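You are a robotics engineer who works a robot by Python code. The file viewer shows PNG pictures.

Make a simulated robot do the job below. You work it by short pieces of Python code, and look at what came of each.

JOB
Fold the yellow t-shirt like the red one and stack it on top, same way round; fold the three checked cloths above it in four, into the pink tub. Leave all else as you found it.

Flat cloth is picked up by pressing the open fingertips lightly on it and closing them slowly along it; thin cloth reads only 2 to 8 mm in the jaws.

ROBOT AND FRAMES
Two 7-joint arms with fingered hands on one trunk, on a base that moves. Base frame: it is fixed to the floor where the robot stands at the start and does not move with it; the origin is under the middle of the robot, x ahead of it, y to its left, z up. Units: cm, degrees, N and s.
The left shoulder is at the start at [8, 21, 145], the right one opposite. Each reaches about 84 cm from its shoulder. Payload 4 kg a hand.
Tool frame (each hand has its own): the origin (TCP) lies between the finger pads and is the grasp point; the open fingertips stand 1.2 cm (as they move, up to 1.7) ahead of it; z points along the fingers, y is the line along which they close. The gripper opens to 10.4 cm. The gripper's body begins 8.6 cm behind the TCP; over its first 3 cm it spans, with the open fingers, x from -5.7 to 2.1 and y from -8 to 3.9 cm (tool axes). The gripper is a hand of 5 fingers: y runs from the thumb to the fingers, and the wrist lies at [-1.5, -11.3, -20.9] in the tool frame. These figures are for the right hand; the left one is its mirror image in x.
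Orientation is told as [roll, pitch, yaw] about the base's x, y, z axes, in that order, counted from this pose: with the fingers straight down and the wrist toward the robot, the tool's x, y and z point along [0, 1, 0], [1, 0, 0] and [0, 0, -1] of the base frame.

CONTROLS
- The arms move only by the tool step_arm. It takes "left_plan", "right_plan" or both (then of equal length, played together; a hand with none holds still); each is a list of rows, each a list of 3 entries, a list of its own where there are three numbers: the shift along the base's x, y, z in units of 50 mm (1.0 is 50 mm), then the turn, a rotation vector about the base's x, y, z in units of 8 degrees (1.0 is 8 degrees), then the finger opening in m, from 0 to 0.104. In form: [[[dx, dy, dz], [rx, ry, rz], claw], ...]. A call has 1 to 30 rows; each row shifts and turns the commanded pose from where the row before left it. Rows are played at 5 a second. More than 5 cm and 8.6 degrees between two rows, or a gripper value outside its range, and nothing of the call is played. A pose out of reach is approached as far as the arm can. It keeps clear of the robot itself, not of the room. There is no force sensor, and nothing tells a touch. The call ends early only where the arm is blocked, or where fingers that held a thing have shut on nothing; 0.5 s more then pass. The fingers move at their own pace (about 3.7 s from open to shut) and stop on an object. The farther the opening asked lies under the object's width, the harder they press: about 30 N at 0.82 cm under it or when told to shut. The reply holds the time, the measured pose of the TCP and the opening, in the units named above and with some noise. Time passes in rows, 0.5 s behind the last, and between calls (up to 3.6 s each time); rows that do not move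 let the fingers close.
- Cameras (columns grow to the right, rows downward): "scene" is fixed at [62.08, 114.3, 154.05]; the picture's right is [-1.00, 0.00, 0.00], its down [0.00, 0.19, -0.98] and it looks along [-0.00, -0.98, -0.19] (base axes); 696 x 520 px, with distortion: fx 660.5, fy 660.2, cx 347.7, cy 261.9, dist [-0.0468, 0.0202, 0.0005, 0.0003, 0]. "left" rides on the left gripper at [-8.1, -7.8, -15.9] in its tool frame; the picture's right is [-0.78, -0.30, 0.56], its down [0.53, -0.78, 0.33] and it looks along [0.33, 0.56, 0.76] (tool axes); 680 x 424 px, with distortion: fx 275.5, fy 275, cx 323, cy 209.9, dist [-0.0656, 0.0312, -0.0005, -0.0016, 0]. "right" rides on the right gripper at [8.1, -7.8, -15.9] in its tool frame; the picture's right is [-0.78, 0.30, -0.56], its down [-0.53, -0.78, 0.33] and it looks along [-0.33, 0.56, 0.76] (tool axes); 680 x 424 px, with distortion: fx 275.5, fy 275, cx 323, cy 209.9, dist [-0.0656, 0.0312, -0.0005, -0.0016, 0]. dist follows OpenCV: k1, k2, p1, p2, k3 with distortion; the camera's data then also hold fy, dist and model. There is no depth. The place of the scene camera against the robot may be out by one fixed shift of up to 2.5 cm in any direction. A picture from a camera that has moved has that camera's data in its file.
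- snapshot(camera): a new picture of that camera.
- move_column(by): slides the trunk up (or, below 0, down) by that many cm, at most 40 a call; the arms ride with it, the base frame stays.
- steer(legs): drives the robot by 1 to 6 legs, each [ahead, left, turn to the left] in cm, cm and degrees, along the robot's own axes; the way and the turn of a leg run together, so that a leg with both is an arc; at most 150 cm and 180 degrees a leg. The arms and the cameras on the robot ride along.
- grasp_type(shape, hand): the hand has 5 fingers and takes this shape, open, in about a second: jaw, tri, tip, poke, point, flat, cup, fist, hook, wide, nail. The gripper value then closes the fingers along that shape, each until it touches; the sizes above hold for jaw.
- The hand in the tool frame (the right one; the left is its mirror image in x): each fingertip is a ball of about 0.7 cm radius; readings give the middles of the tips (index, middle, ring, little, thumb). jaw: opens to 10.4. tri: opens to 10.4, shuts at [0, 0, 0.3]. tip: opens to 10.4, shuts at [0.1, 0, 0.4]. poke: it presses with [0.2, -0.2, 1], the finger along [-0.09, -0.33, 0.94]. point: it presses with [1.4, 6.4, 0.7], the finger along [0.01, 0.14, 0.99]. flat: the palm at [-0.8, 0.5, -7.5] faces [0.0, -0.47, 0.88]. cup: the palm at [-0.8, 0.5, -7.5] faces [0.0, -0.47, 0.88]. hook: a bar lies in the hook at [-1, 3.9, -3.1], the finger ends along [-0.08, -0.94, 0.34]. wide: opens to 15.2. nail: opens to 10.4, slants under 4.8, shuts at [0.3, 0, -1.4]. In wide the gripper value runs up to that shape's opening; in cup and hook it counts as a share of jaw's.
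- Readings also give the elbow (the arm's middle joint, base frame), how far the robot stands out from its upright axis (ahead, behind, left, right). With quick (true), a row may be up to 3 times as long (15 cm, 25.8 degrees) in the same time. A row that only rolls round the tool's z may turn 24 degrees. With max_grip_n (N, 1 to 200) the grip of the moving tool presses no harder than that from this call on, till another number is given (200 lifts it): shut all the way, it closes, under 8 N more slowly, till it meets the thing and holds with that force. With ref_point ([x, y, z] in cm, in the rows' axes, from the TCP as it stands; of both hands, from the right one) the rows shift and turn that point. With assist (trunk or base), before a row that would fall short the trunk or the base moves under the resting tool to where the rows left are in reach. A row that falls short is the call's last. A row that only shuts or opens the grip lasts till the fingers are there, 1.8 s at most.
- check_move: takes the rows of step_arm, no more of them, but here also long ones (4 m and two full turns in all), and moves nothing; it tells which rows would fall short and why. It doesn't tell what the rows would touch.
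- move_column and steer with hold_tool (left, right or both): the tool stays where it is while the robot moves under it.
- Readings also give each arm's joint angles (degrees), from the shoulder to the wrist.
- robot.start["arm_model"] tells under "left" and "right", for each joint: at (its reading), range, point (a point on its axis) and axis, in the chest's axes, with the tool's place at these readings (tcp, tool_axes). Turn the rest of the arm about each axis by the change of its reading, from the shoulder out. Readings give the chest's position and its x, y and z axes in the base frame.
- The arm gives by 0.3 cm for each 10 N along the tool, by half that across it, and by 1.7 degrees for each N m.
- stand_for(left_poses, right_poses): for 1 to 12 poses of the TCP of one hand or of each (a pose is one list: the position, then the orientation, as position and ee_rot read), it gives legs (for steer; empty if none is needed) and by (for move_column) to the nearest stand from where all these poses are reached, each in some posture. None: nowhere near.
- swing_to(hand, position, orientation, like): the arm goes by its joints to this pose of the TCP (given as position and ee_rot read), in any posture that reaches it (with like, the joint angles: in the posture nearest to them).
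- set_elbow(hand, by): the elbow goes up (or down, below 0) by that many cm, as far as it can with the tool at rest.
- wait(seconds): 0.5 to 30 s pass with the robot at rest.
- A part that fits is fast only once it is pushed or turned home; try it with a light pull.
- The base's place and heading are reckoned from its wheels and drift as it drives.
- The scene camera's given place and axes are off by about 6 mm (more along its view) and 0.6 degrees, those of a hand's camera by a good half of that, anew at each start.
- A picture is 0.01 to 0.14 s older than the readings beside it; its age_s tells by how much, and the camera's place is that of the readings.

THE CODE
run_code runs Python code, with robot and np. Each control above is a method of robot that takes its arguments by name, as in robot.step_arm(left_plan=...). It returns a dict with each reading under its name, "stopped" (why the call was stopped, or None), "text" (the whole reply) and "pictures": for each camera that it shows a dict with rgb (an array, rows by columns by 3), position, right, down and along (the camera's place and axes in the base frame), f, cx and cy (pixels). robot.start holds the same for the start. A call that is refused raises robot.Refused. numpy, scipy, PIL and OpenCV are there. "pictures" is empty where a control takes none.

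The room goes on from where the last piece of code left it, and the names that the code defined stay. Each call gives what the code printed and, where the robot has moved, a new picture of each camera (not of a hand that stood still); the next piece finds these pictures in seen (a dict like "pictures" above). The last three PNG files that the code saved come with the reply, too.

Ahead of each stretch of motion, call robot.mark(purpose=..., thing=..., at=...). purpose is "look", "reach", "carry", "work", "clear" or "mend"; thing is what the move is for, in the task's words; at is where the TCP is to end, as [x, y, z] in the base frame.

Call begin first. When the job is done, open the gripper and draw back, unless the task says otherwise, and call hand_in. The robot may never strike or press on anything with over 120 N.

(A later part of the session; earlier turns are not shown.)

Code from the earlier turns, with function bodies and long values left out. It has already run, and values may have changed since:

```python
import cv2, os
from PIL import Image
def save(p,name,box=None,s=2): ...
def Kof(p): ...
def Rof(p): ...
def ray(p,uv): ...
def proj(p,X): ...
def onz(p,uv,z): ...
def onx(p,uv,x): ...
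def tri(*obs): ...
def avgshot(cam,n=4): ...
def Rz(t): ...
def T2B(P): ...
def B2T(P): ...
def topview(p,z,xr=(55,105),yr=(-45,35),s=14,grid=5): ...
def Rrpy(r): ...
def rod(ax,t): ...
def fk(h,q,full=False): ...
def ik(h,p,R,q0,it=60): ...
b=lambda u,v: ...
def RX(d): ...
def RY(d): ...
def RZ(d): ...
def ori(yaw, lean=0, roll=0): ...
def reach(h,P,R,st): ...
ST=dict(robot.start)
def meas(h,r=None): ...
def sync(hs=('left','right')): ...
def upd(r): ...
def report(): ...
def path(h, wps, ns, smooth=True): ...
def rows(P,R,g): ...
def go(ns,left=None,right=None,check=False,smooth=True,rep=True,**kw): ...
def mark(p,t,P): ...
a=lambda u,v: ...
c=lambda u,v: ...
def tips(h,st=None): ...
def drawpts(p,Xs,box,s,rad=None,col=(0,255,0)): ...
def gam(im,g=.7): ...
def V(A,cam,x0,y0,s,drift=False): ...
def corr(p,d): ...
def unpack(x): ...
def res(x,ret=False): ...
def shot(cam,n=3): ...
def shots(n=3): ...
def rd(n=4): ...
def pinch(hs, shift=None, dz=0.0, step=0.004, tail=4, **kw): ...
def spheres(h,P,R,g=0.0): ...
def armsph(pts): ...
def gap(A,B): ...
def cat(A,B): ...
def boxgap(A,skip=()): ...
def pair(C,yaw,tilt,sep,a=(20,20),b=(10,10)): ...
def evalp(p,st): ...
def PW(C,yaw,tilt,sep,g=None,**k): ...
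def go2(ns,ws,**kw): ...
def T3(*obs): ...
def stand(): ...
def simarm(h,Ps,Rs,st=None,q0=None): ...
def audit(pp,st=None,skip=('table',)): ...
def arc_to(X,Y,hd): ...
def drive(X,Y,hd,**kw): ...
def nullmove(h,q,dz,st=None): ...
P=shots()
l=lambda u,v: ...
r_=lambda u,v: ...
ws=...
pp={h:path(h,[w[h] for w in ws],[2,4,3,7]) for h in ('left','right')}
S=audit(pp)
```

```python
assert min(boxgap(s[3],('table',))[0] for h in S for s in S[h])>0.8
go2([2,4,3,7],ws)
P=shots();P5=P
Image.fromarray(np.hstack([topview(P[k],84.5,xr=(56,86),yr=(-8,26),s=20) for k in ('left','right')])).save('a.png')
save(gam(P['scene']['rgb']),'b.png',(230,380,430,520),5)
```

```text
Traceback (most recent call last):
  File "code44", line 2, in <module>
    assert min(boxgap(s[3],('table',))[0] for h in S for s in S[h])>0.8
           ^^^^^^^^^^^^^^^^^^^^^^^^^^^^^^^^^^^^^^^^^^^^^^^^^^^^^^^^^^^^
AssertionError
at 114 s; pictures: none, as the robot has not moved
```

```python
for C,yw,tl,sp in (((62,12,98),-60,25,18),((64,14,97),-50,25,18),((64,10,97),-45,20,20),((64,10,96),-35,20,20),((62,8,97),-30,10,22)):
    ws=[PW((71.1,15.9,85.0),-90,35,11.7,.014),PW((71.1,17.4,85.6),-90,35,11.7,.03),PW((70.3,18.3,89.5),-85,35,13,.036),PW(C,yw,tl,sp,.04)]
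    print(C,yw,tl);pp={h:path(h,[w[h] for w in ws],[2,4,3,9]) for h in ('left','right')};S=audit(pp);print(S['left'][-1][3][0][16].round())
```

```text
(62, 12, 98) -60 25
left ik err 0.00 margin 22 box (np.float64(1.4), 'teal') arm-table (np.float64(1.4), 'teal') q [  39.   98. -125.  114.  -24.  -24.  128.]
right ik err 0.00 margin 6 box (np.float64(13.8), 'tub') arm-table (np.float64(13.3), 'table') q [  6. -34. -27. 141. -36. -47.  23.]
arms gap 2.9
[ 75.  60. 128.]
(64, 14, 97) -50 25
left ik err 0.00 margin 20 box (np.float64(1.5), 'tub') arm-table (np.float64(1.9), 'teal') q [  45.   93. -126.  120.  -18.  -35.  119.]
right ik err 0.00 margin 9 box (np.float64(13.8), 'tub') arm-table (np.float64(13.3), 'table') q [  4. -28. -19. 138. -15. -46.   8.]
arms gap 2.9
[ 75.  63. 126.]
(64, 10, 97) -45 20
left ik err 0.00 margin 19 box (np.float64(0.9), 'teal') arm-table (np.float64(0.9), 'teal') q [  35.   98. -124.  117.   -1.  -40.  118.]
right ik err 0.00 margin 11 box (np.float64(13.8), 'tub') arm-table (np.float64(13.3), 'table') q [ 15. -15.  -6. 135.  19. -63. -16.]
arms gap 2.9
[ 76.  57. 128.]
(64, 10, 96) -35 20
left ik err 0.00 margin 19 box (np.float64(0.4), 'teal') arm-table (np.float64(0.4), 'teal') q [  34.   87. -121.  121.    2.  -59.  112.]
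right ik err 0.00 margin 15 box (np.float64(13.8), 'tub') arm-table (np.float64(13.3), 'table') q [ 12.  -8.   4. 128.  35. -70. -30.]
arms gap 2.9
[ 76.  57. 122.]
(62, 8, 97) -30 10
left ik err 0.00 margin 17 box (np.float64(0.5), 'teal') arm-table (np.float64(0.5), 'teal') q [  25.   97. -117.  121.   25.  -61.  116.]
right ik err 0.00 margin 14 box (np.float64(13.8), 'tub') arm-table (np.float64(13.3), 'table') q [ 36.   9. -11. 121.  42. -93. -28.]
arms gap 2.9
[ 76.  52. 128.]
at 114 s; pictures: none, as the robot has not moved
```

```python
A0B=dict(a=(0,0),b=(0,0));A1B=dict(a=(8,8),b=(6,6));A2B=dict(a=(18,18),b=(16,16))
for sp in (8,9): 
    p=pair((79,-20,82),0,0,sp,**A2B);print(sp,gap(spheres('left',*p['left']),spheres('right',*p['right'])))
p=pair((79,-20,82),0,0,18,**A1B);print(gap(spheres('left',*p['left']),spheres('right',*p['right'])))
def keys(sg):
    return [pair((91.5,-4,146.5),0,25,18,**A1B),pair((85.5,10,130.7),0,25,18,**A1B),pair((85.5,-19,130.7),0,25,18,**A1B),
      pair((84,-20+5*sg,96),45*sg,25,22,**A1B),pair((75,-20-4*sg,82),45*sg,15,22,**A1B),pair((79,-20,81.3),-45*sg,0,9,**A2B),pair((94,17.7,95),0,25,9,**A2B),pair((85,17.7,83),0,5,9,**A2B)]
for st in [(33,-3,128,0),(33,-10,128,0),(33,4,128,0)]:
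    for sg in (1,-1):
        print(st,sg,[(e[0],e[1],float(e[2])) for e in [evalp(p,st) for p in keys(sg)]])
```

```text
8 1.5233285781395725
9 2.5233285781395725
2.0225954889153175
(33, -3, 128, 0) 1 [(16, 16, 2.0), (34, 21, 2.0), (21, 37, 2.0), (7, 54, 6.0), (11, 38, 6.0), (44, 45, 2.5), (39, 61, 2.5), (31, 58, 2.5)]
(33, -3, 128, 0) -1 [(16, 16, 2.0), (34, 21, 2.0), (21, 37, 2.0), (62, 21, 6.0), (56, 30, 6.0), (31, 44, 2.5), (39, 61, 2.5), (31, 58, 2.5)]
(33, -10, 128, 0) 1 [(17, 15, 2.0), (39, 21, 2.0), (22, 31, 2.0), (10, 59, 6.0), (10, 39, 6.0), (52, 19, 2.5), (38, 46, 2.5), (30, 43, 2.5)]
(33, -10, 128, 0) -1 [(17, 15, 2.0), (39, 21, 2.0), (22, 31, 2.0), (69, 16, 6.0), (55, 39, 6.0), (31, 51, 2.5), (38, 46, 2.5), (30, 43, 2.5)]
(33, 4, 128, 0) 1 [(15, 18, 2.0), (29, 23, 2.0), (21, 37, 2.0), (6, 47, 6.0), (17, 41, 4.4), (29, 46, 2.5), (45, 69, 2.5), (36, 64, 2.5)]
(33, 4, 128, 0) -1 [(15, 18, 2.0), (29, 23, 2.0), (21, 37, 2.0), (52, 17, 6.0), (60, 29, 6.0), (35, 39, 2.5), (45, 69, 2.5), (36, 64, 2.5)]
at 114 s; pictures: none, as the robot has not moved
```

```python
ws=[PW((71.1,15.9,85.0),-90,35,11.7,.014),PW((71.1,17.4,85.6),-90,35,11.7,.03),PW((70.3,18.3,89.5),-86,35,13,.036),PW((68.5,17.5,93),-78,33,15,.04)]
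pp={h:path(h,[w[h] for w in ws],[2,4,3,3]) for h in ('left','right')};S=audit(pp)
assert min(boxgap(s[3],('table',))[0] for h in S for s in S[h])>0.8
mark('clear','yellow t-shirt',(68.5,17.5,93))
go2([2,4,3,3],ws)
P=shots();P5=P
print(boxgap((np.array([B2T(ST['left_elbow'])]),np.array([6.5]))))
Image.fromarray(np.hstack([topview(P[k],84.5,xr=(56,86),yr=(-8,26),s=20) for k in ('left','right')])).save('a.png')
```

```text
left ik err 0.00 margin 47 box (np.float64(1.5), 'tub') arm-table (np.float64(6.0), 'teal') q [ 60.  56. -98.  88. -55.  34. 109.]
right ik err 0.00 margin 35 box (np.float64(13.8), 'tub') arm-table (np.float64(13.3), 'table') q [ 35. -25. -82. 106. -92. -70.  69.]
arms gap 2.9
t 116.9 stopped None base [29.4 38.5] -29.2 chest z 123.09
left [75.92 19.01 92.99] err [ 0.08 -0.05 -0.01] [-0.1  0.2 -0.2] w 3.85 elbow [ 68.  67. 107.] q [  60.   58. -100.   88.  -51.   32.  106.]
right [61.17 15.87 93.01] err [ 0.01 -0.07  0.01] [ 0.  -0.1  0.2] w 3.95 elbow [24. 16. 93.] q [  41.   -1. -107.  106.  -74.  -94.   72.]
(np.float64(10.8), 'teal')
at 117 s; pictures: scene, right, left, a.png
```

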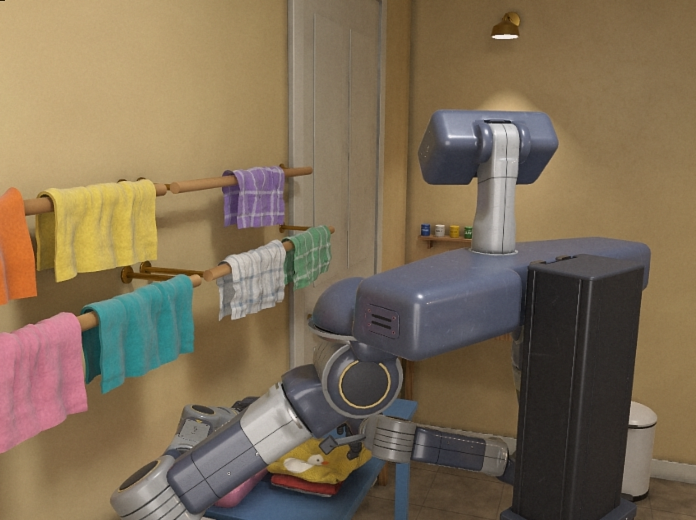

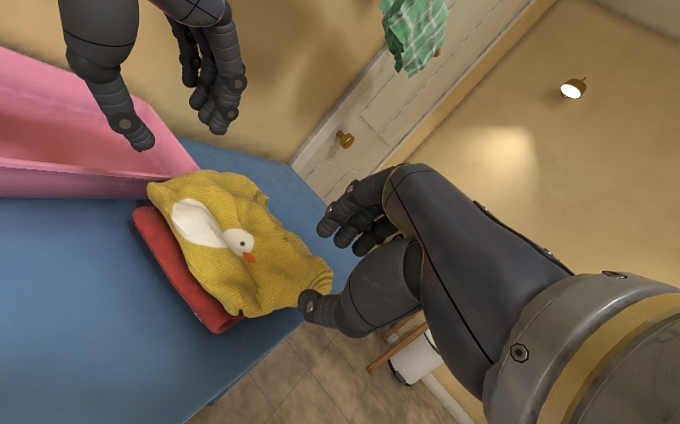

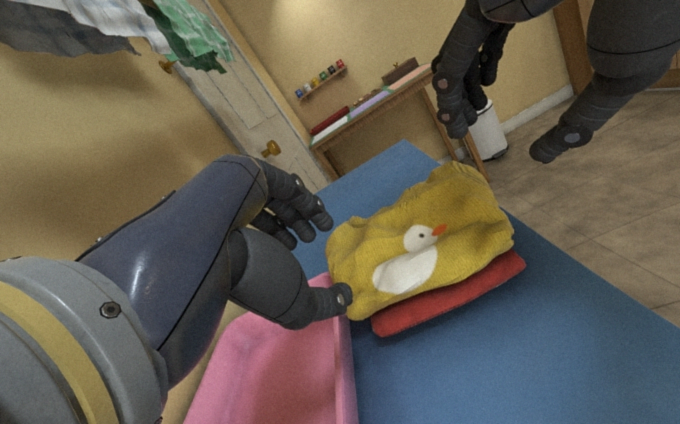

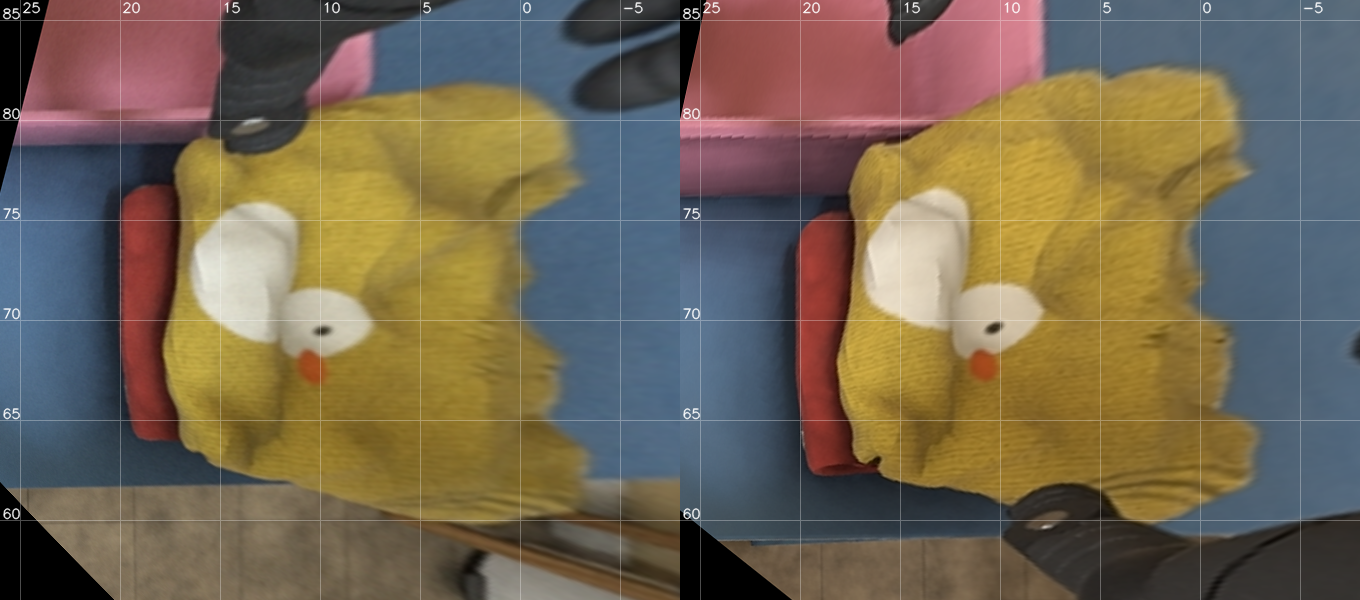

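```python
save(gam(P['left']['rgb']),'a.png',(310,140,550,350),5)
save(gam(P['right']['rgb']),'b.png',(120,140,360,350),5)
save(gam(P['scene']['rgb']),'c.png',(250,420,390,510),8)
```

```text
at 117 s; pictures: a.png, b.png, c.png
```

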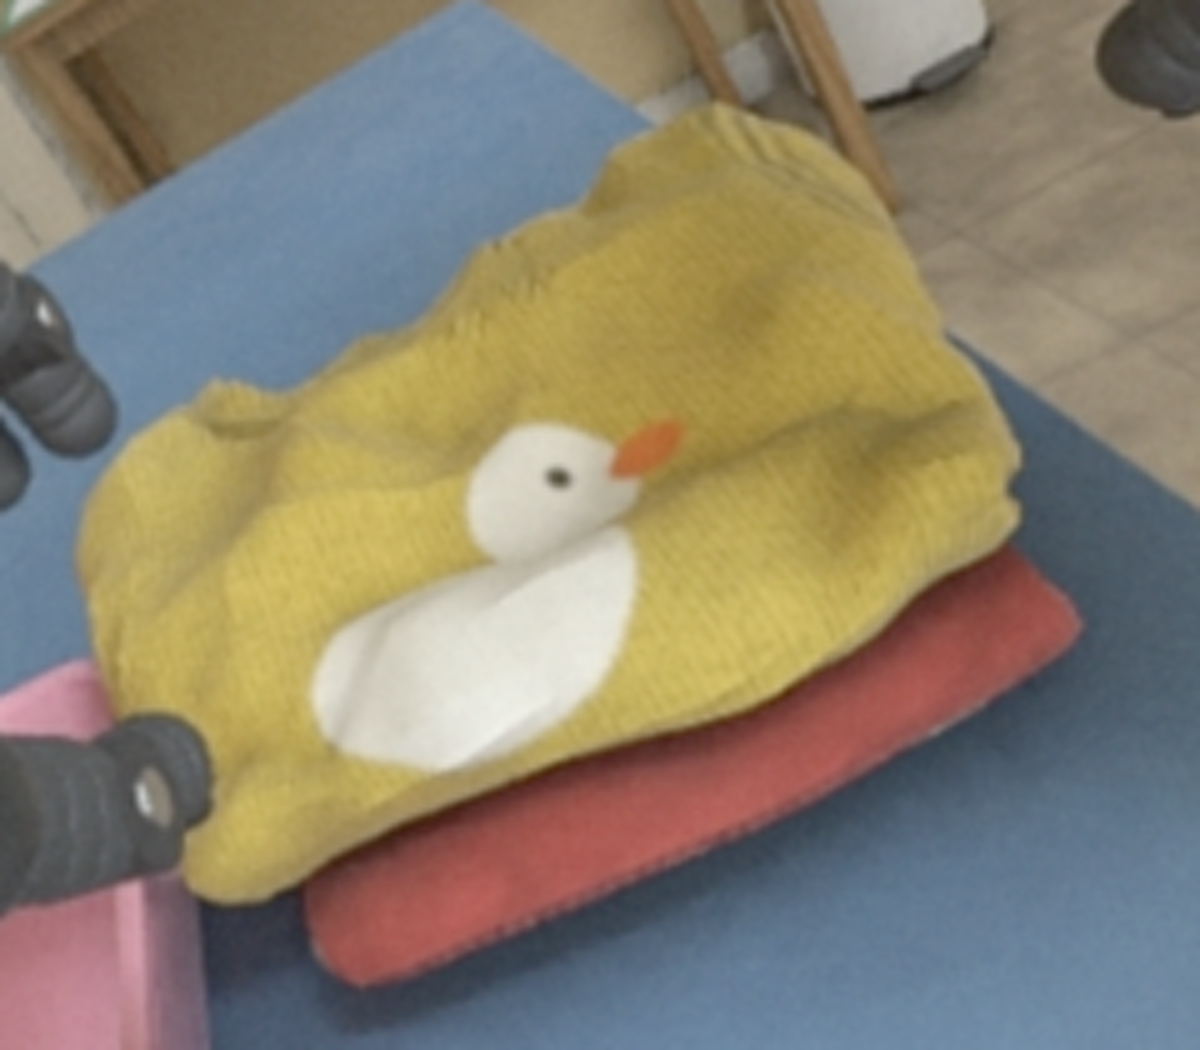

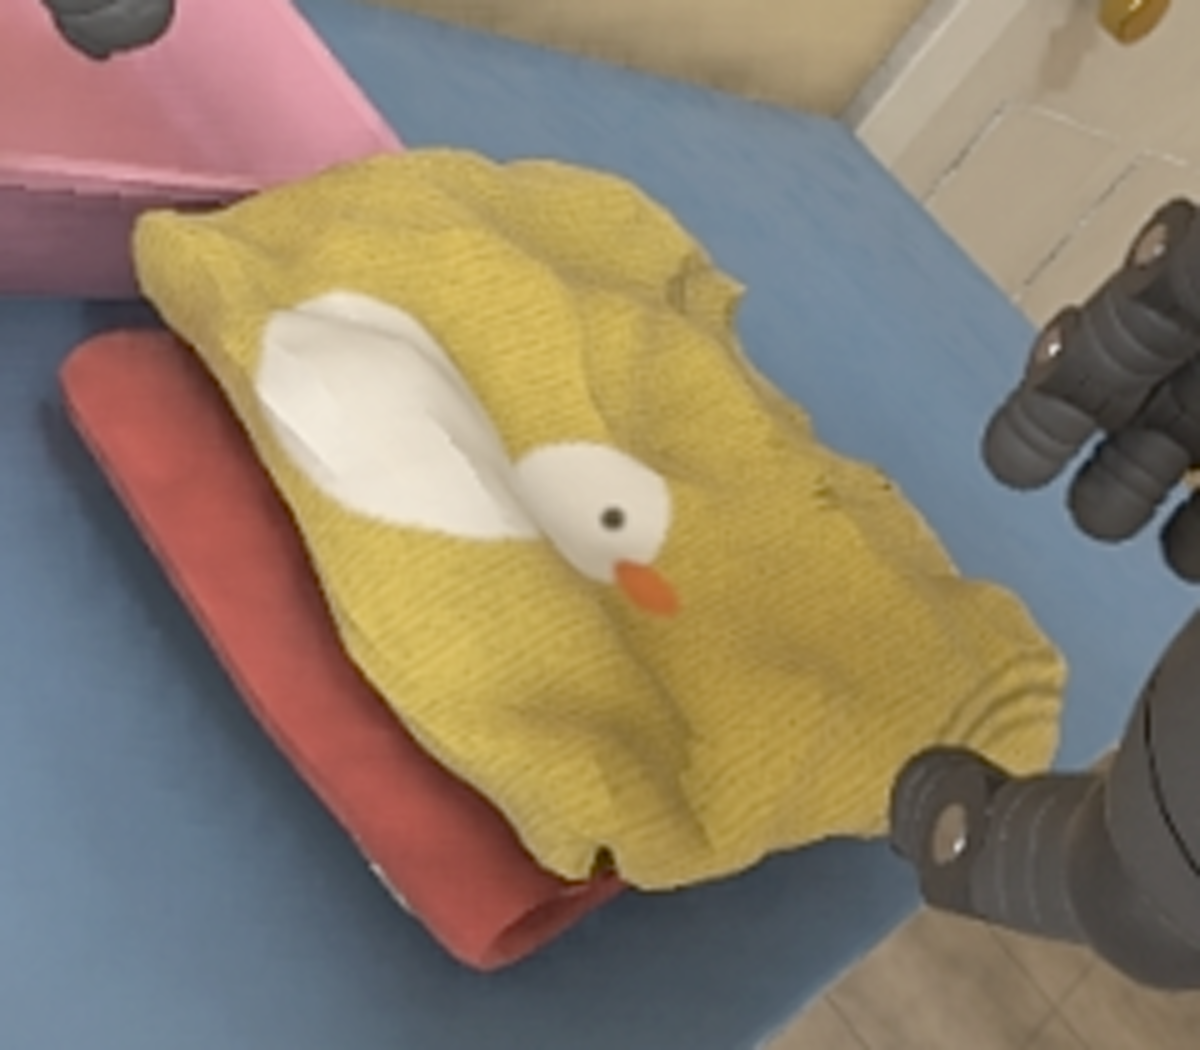

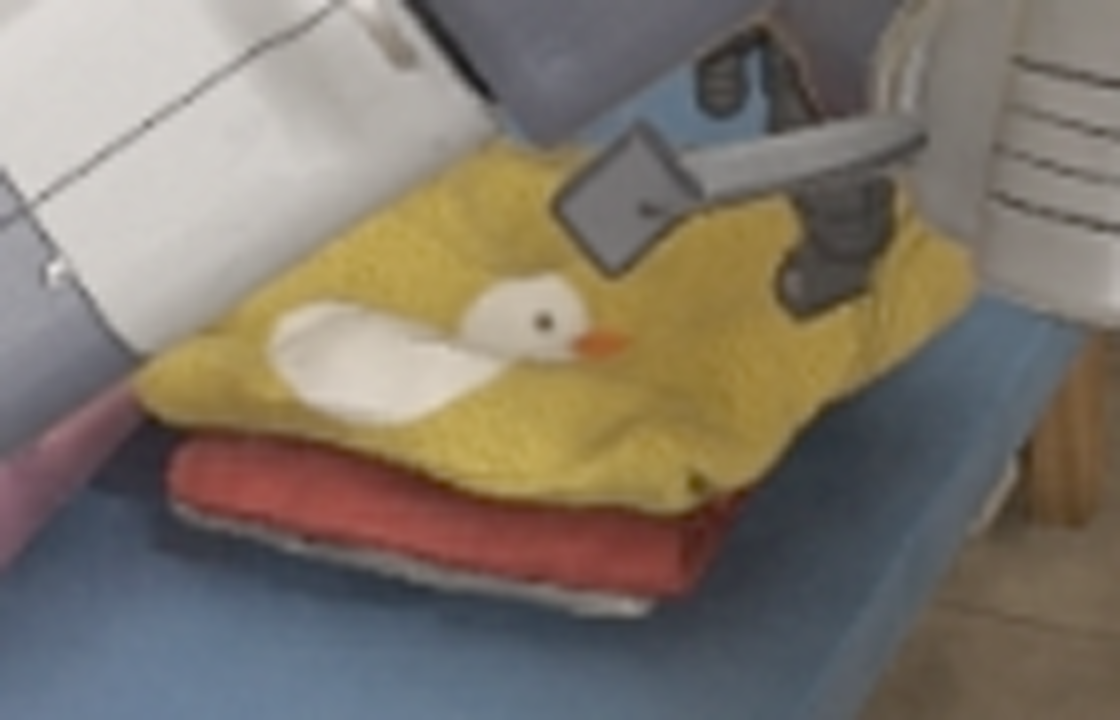

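```python
l=lambda u,v:(P['left'],(310+(u+.5)/5-.5,140+(v+.5)/5-.5));r_=lambda u,v:(P['right'],(120+(u+.5)/5-.5,140+(v+.5)/5-.5));s_=lambda u,v:(P['scene'],(250+(u+.5)/8-.5,420+(v+.5)/8-.5))
for n,o in dict(eye=[l(558,478),r_(613,518)],neckFar=[l(215,382),r_(745,290)],armseam=[l(718,108),r_(1062,672)],foldNear=[l(1012,490),r_(603,860)],foldFar=[l(205,880),r_(140,225)],redN=[l(1078,628),r_(487,965)],neckNear=[l(490,243),r_(885,480)]).items(): print(n,T3(*o))
def sweep(pa,pb,zs,xr,yr,s=8,win=13):
    best=None
    def nz(im):
        g=im.astype(np.float32).sum(2);return g
    sc=[]
    for z in zs:
        a=nz(topview(pa,z,xr,yr,s,0));b=nz(topview(pb,z,xr,yr,s,0));f=lambda x:cv2.GaussianBlur(x,(0,0),win/3)
        ma,mb=f(a),f(b);c=(f(a*b)-ma*mb)/np.sqrt(np.maximum(f(a*a)-ma*ma,1)*np.maximum(f(b*b)-mb*mb,1));sc.append(cv2.GaussianBlur(c,(0,0),3))
    sc=np.array(sc);return np.array(zs)[sc.argmax(0)],sc.max(0)
def ymask(im):
    h=cv2.cvtColor(im,cv2.COLOR_RGB2HSV);return (h[...,0]>=19)&(h[...,0]<=30)&(h[...,1]>150)&(h[...,2]>30)
Image.fromarray(np.hstack([topview(P[k],86.2,xr=(56,86),yr=(-8,26),s=20) for k in ('left','right')])).save('a.png')
```

```text
eye (array([69.5, 10.6, 84.8]), [0.11, 0.11])
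neckFar (array([76.5, -1.1, 85.2]), [0.09, 0.09])
armseam (array([61.4,  1.3, 86.1]), [0.07, 0.07])
foldNear (array([63.1, 15.5, 84. ]), [0.07, 0.07])
foldFar (array([78.6, 16.4, 84.4]), [0.16, 0.16])
redN (array([63.2, 16.2, 81.2]), [0.1, 0.1])
neckNear (array([68. ,  2.6, 86.5]), [0.13, 0.13])
at 117 s; pictures: a.png
```

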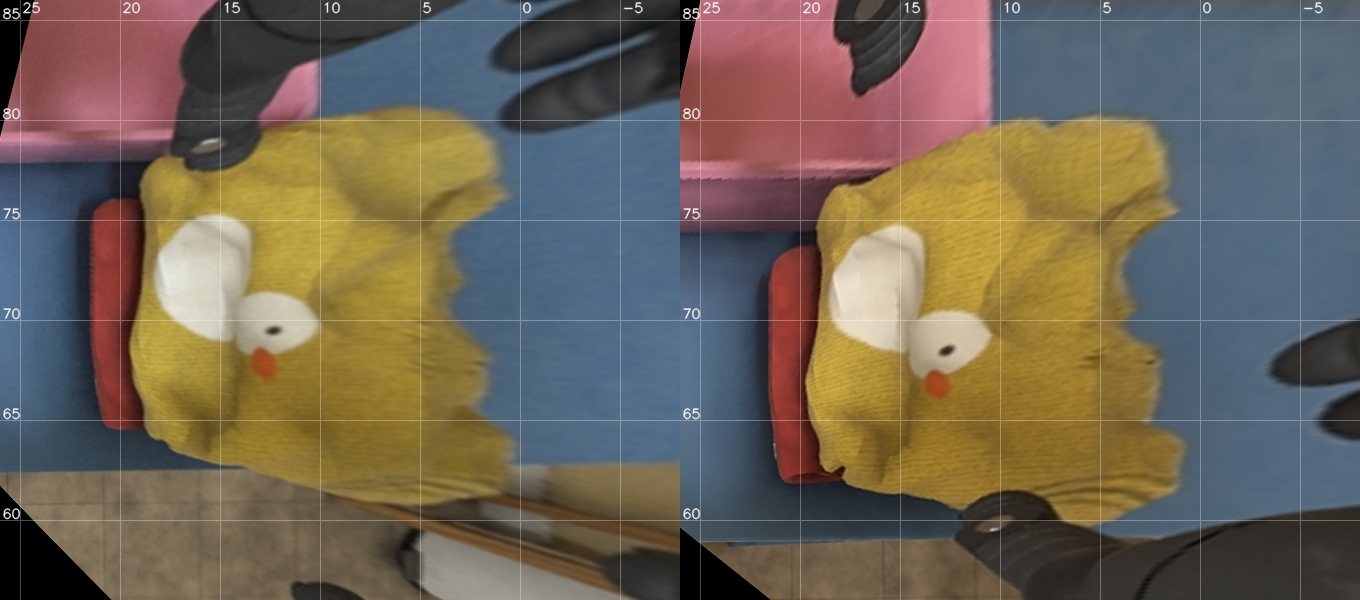

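```python
mark('mend','yellow t-shirt',(77,-10,93))
r=drive(33,-11,0)
P=shots();P6=P
save(gam(P['scene']['rgb']),'a.png',(230,400,400,520),6)
Image.fromarray(np.hstack([topview(P[k],80,xr=(55,102),yr=(-45,5),s=12) for k in ('left','right')])).save('b.png')
```

```text
t 120.0 stopped None base [ 32.9 -10.6] 0.0 chest z 123.09
left [83.16 -4.51 92.99] err [0. 0. 0.] [0. 0. 0.] w 3.85 elbow [ 52.  34. 107.] q [  60.   58. -100.   88.  -51.   32.  106.]
right [ 71.86 -14.46  93.04] err [0. 0. 0.] [0. 0. 0.] w 3.95 elbow [ 40. -33.  93.] q [  41.   -2. -107.  106.  -74.  -94.   72.]
at 120 s; pictures: scene, right, left, a.png, b.png
```

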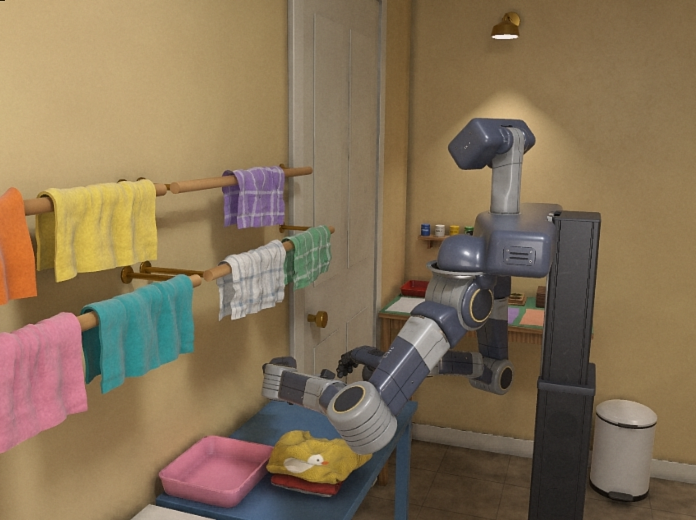

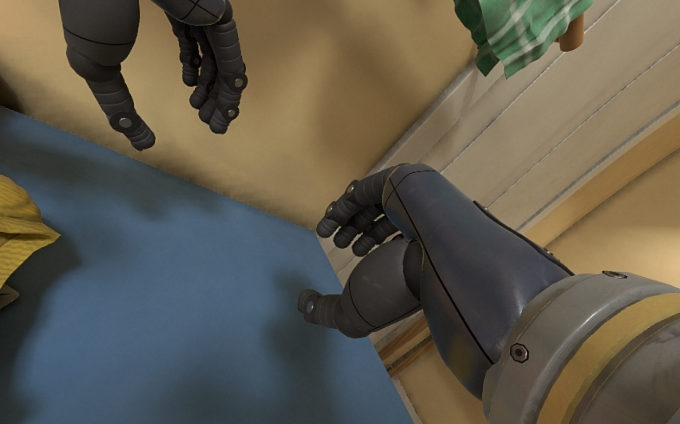

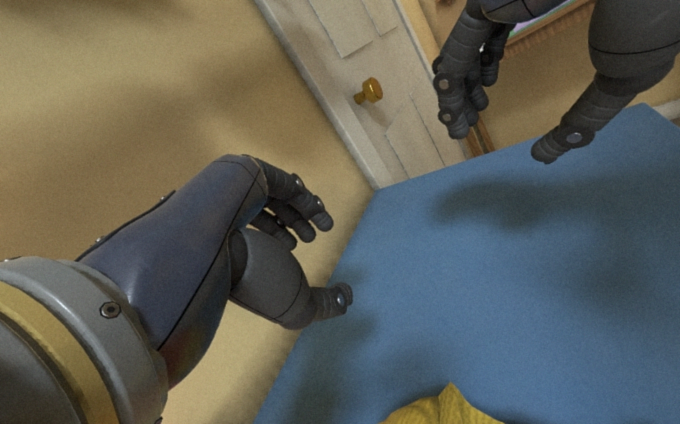

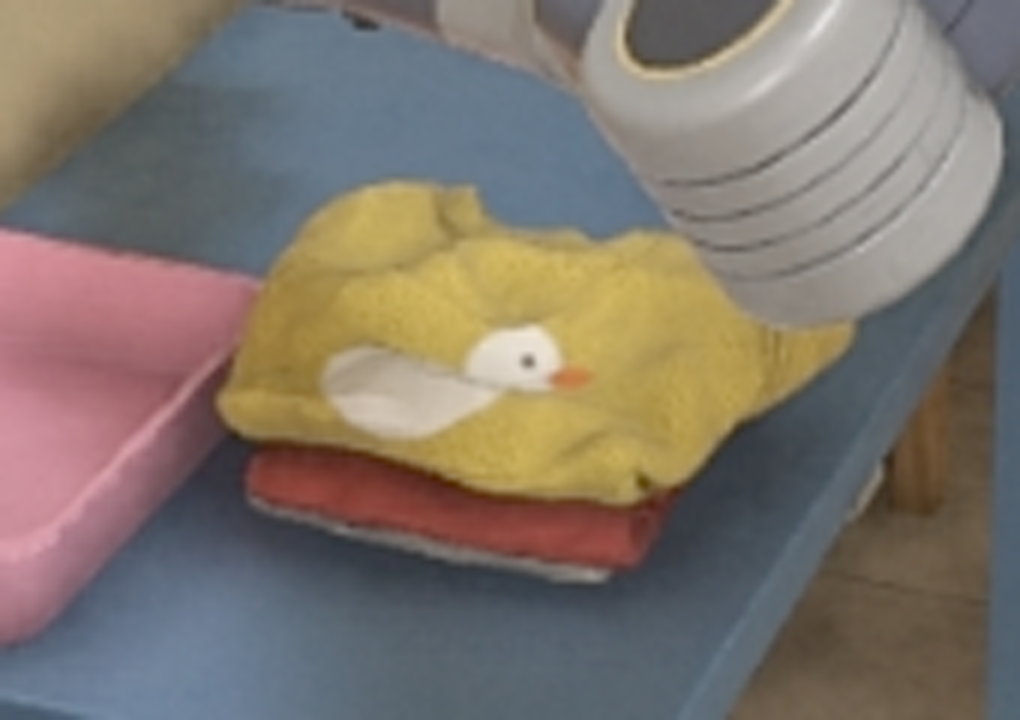

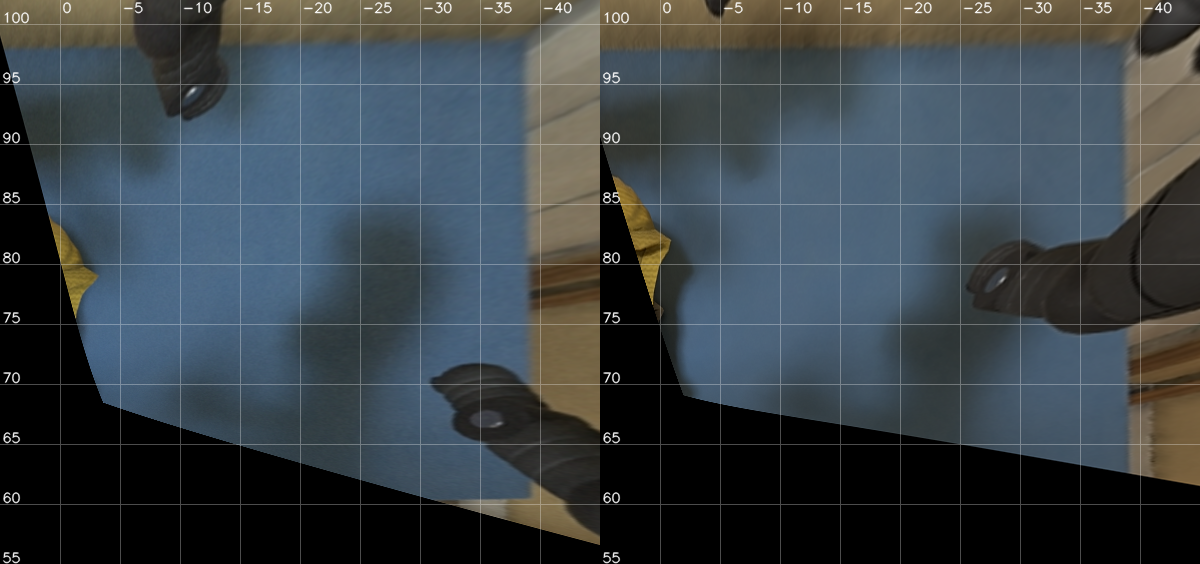

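```python
def OP(Xn,Xf,Y,z,g=None,ln=5,lf=15,rn=0,rf=0,dYf=0,dzf=0):
    # opposed hands: right one near (yaw +90), left one far (yaw -90)
    return {'right':(np.array([Xn,Y,z]),ori(90,ln,rn),g),'left':(np.array([Xf,Y+dYf,z+dzf]),ori(-90,lf,rf),g)}
for sep in (10,11,13): 
    w=OP(65,65+sep,0,90);print(sep,gap(spheres('left',*w['left'][:2],g=4),spheres('right',*w['right'][:2],g=4)))
ws=[{'left':((81,1,95),ori(-72,18,-15),.04),'right':((67,-14,94),ori(30,15,0),.04)},{'left':((78.5,3,93),ori(-90,15),.04),'right':((64.5,-5,92),ori(90,5),.04)}]
pp=go2([9,9],ws,check=True);S=audit(pp);print([s[3][0][16].round().tolist() for s in S['left'][::3]])
ws2=[OP(65,78,3,86),OP(65,78,9,98),OP(65,78,3,117),OP(66,79,-37,116),OP(69,82,-20,97),OP(69,82,-6,82)]
pp={h:path(h,[w[h] for w in ws+ws2],[9,9,4,5,8,12,8,8]) for h in ('left','right')};S=audit(pp)
print([(i,boxgap(s[3],('table',))) for i,s in enumerate(S['left']) if boxgap(s[3],('table',))[0]<1.5])
```

```text
10 1.0443765711100275
11 1.9084675645271654
13 3.719460155289221
left_plan rows 18 max step 0.9 cm 3.0 deg
right_plan rows 18 max step 1.5 cm 6.8 deg
every row is in reach
left fingertips at the last pose, as now bent (base frame): [[73.4, -26.6, 92.4], [75.0, -27.1, 92.9], [76.3, -27.6, 93.7], [77.4, -28.3, 95.3], [75.9, -21.6, 92.7]]
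right fingertips at the last pose, as now bent (base frame): [[59.3, -24.2, 91.5], [60.9, -24.8, 91.7], [62.4, -25.3, 92.2], [63.8, -25.5, 93.5], [58.1, -29.6, 91.7]]
left ik err 0.00 margin 38 box (np.float64(4.4), 'white') arm-table (np.float64(7.0), 'white') q [  57.   86. -107.  101.  -72.   40.  116.]
right ik err 0.00 margin 12 box (np.float64(15.0), 'green') arm-table (np.float64(13.1), 'table') q [  28.   67. -100.  113.   62.  -54.   -4.]
arms gap 6.1
[[52.0, 33.0, 107.0], [52.0, 35.0, 111.0], [52.0, 37.0, 114.0], [52.0, 38.0, 118.0], [53.0, 38.0, 120.0], [54.0, 37.0, 121.0], [56.0, 36.0, 122.0]]
left ik err 0.00 margin 10 box (np.float64(-0.4), 'green') arm-table (np.float64(2.7), 'green') q [  40.   57.  -98.   82. -100.   45.  121.]
right ik err 0.00 margin 12 box (np.float64(6.0), 'green') arm-table (np.float64(6.0), 'green') q [  33.   48. -100.   96.   60.  -51.  -28.]
arms gap 3.6
[(31, (np.float64(1.3), 'white')), (32, (np.float64(1.3), 'white')), (33, (np.float64(1.3), 'white')), (34, (np.float64(1.3), 'white')), (35, (np.float64(1.3), 'white')), (36, (np.float64(1.3), 'white')), (39, (np.float64(1.4), 'green')), (40, (np.float64(1.3), 'green')), (41, (np.float64(1.2), 'green')), (42, (np.float64(1.1), 'green')), (43, (np.float64(1.0), 'green')), (49, (np.float64(1.3), 'green')), (50, (np.float64(0.4), 'green')), (51, (np.float64(-0.1), 'green')), (52, (np.float64(-0.4), 'green')), (53, (np.float64(-0.2), 'green')), (54, (np.float64(0.4), 'green')), (55, (np.float64(0.6), 'green')), (56, (np.float64(1.1), 'green'))]
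at 120 s; pictures: scene
```

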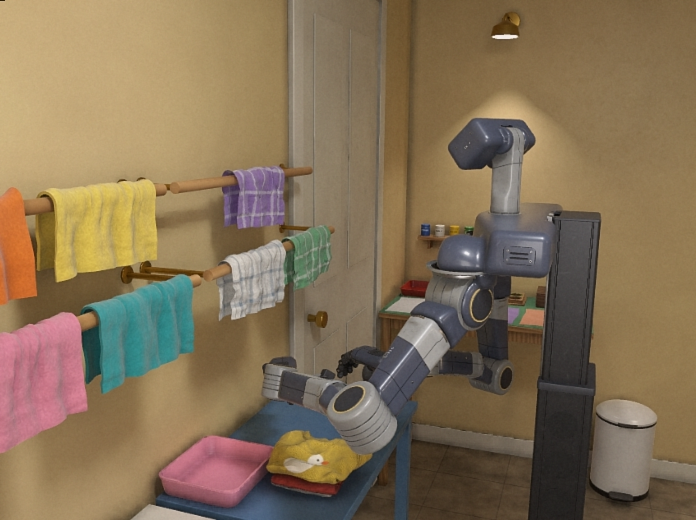

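```python
mark('mend','yellow t-shirt, shoulders',(65,3,86))
go2([9,9],ws)
P=shots();P7=P
Image.fromarray(np.hstack([topview(P[k],85.5,xr=(56,86),yr=(-8,26),s=20) for k in ('left','right')])).save('a.png')
save(gam(P['right']['rgb']),'b.png',(140,100,440,424),3.5)
```

```text
t 124.1 stopped None base [ 32.9 -10.7] 0.0 chest z 123.05
left [78.53  2.86 93.03] err [ 0.03 -0.14  0.03] [-0.1 -0.1 -0.2] w 3.85 elbow [ 57.  36. 124.] q [  56.   91. -111.  102.  -67.   35.  114.]
right [64.52 -5.2  92.02] err [ 0.02 -0.2   0.02] [-0.3  0.3 -0. ] w 3.95 elbow [ 65. -47. 113.] q [  28.   69. -101.  114.   63.  -53.   -2.]
at 124 s; pictures: scene, right, left, a.png, b.png
```

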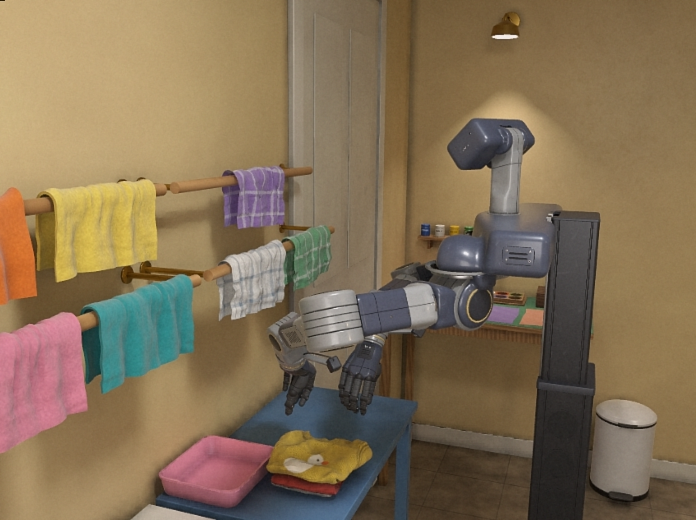

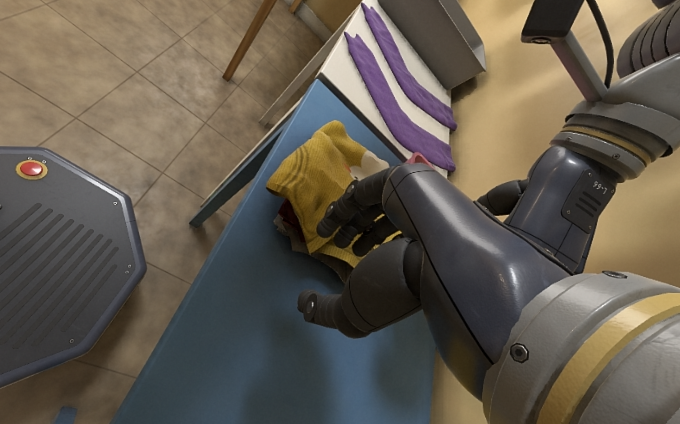

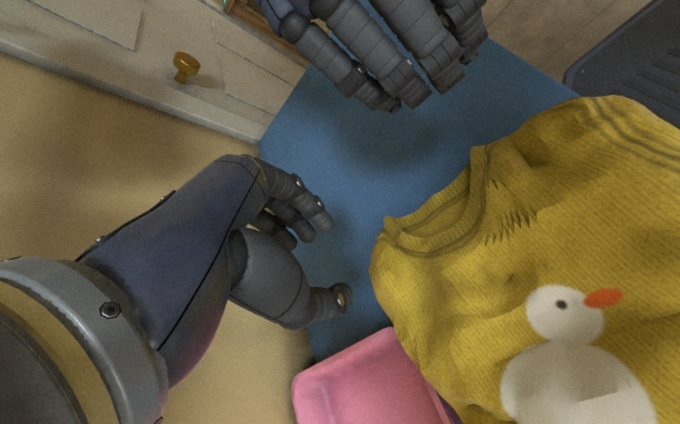

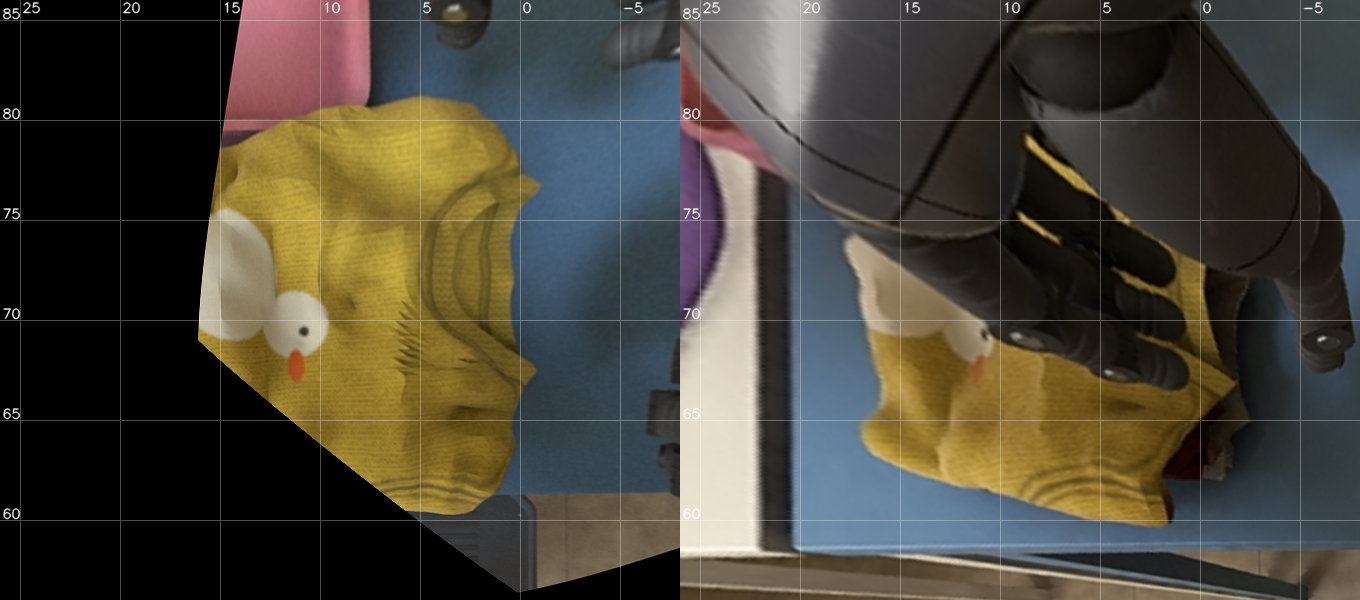

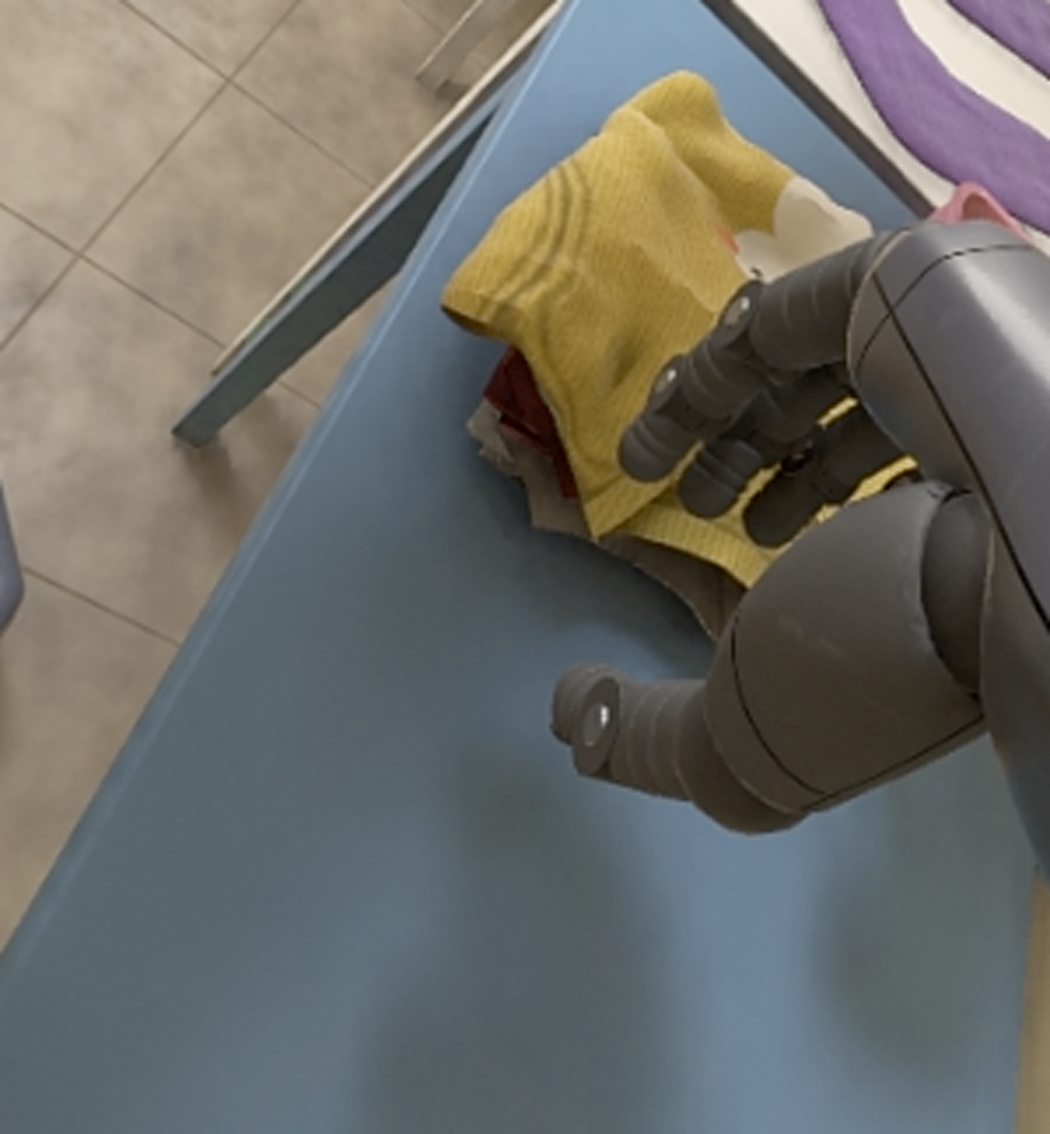

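```python
sync()
mark('mend','yellow t-shirt, shoulders',(65.3,1.3,85.2))
go2([4,3],[OP(65.2,77.8,1.2,88,.044,rn=12,rf=12),OP(65.2,77.8,1.2,85.2,.044,rn=12,rf=12,dzf=-.3)])
P=shots(2)
a1=np.hstack([drawpts(P['left'],[],(230,150,450,380),3),drawpts(P['right'],[],(220,150,440,380),3)])
r=pinch(('left','right'))
P=shots(2)
Image.fromarray(np.vstack([a1,np.hstack([drawpts(P['left'],[],(230,150,450,380),3),drawpts(P['right'],[],(220,150,440,380),3)])])).save('a.png')
```

```text
t 126.1 stopped None base [ 32.9 -10.7] 0.0 chest z 123.07
left [77.86  1.18 84.88] err [ 0.06 -0.02 -0.02] [0.1 0.  0.1] w 4.26 elbow [ 64.  29. 126.] q [  36.   94. -129.   98.  -89.   22.  143.]
right [65.24  1.23 85.13] err [ 0.04  0.03 -0.07] [ 0.2 -0.2 -0. ] w 4.32 elbow [ 63. -44. 106.] q [  26.   55. -108.  101.   54.  -33.   -9.]
t 129.3 stopped None base [ 32.9 -10.7] 0.0 chest z 123.07
left [77.86  1.17 84.92] err [ 0.06 -0.03  0.02] [0.1 0.  0.1] w 0.36 elbow [ 64.  29. 126.] q [  36.   94. -129.   99.  -89.   22.  143.]
right [65.25  1.23 85.15] err [ 0.05  0.03 -0.05] [ 0.2 -0.2 -0. ] w 0.57 elbow [ 63. -44. 106.] q [  26.   55. -108.  101.   54.  -33.   -9.]
{'left': [[-0.64, 0.88, 0.38], [1.15, 0.62, 0.07], [2.7, 0.49, 0.01], [4.34, 0.76, -1.18], [0.05, 0.68, -0.34]], 'right': [[1.11, 0.83, 0.33], [-1.1, 0.94, 0.18], [-2.72, 0.75, 0.13], [-4.33, 0.9, -1.2], [0.08, 0.6, -0.3]]}
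at 131 s; pictures: scene, right, left, a.png
```

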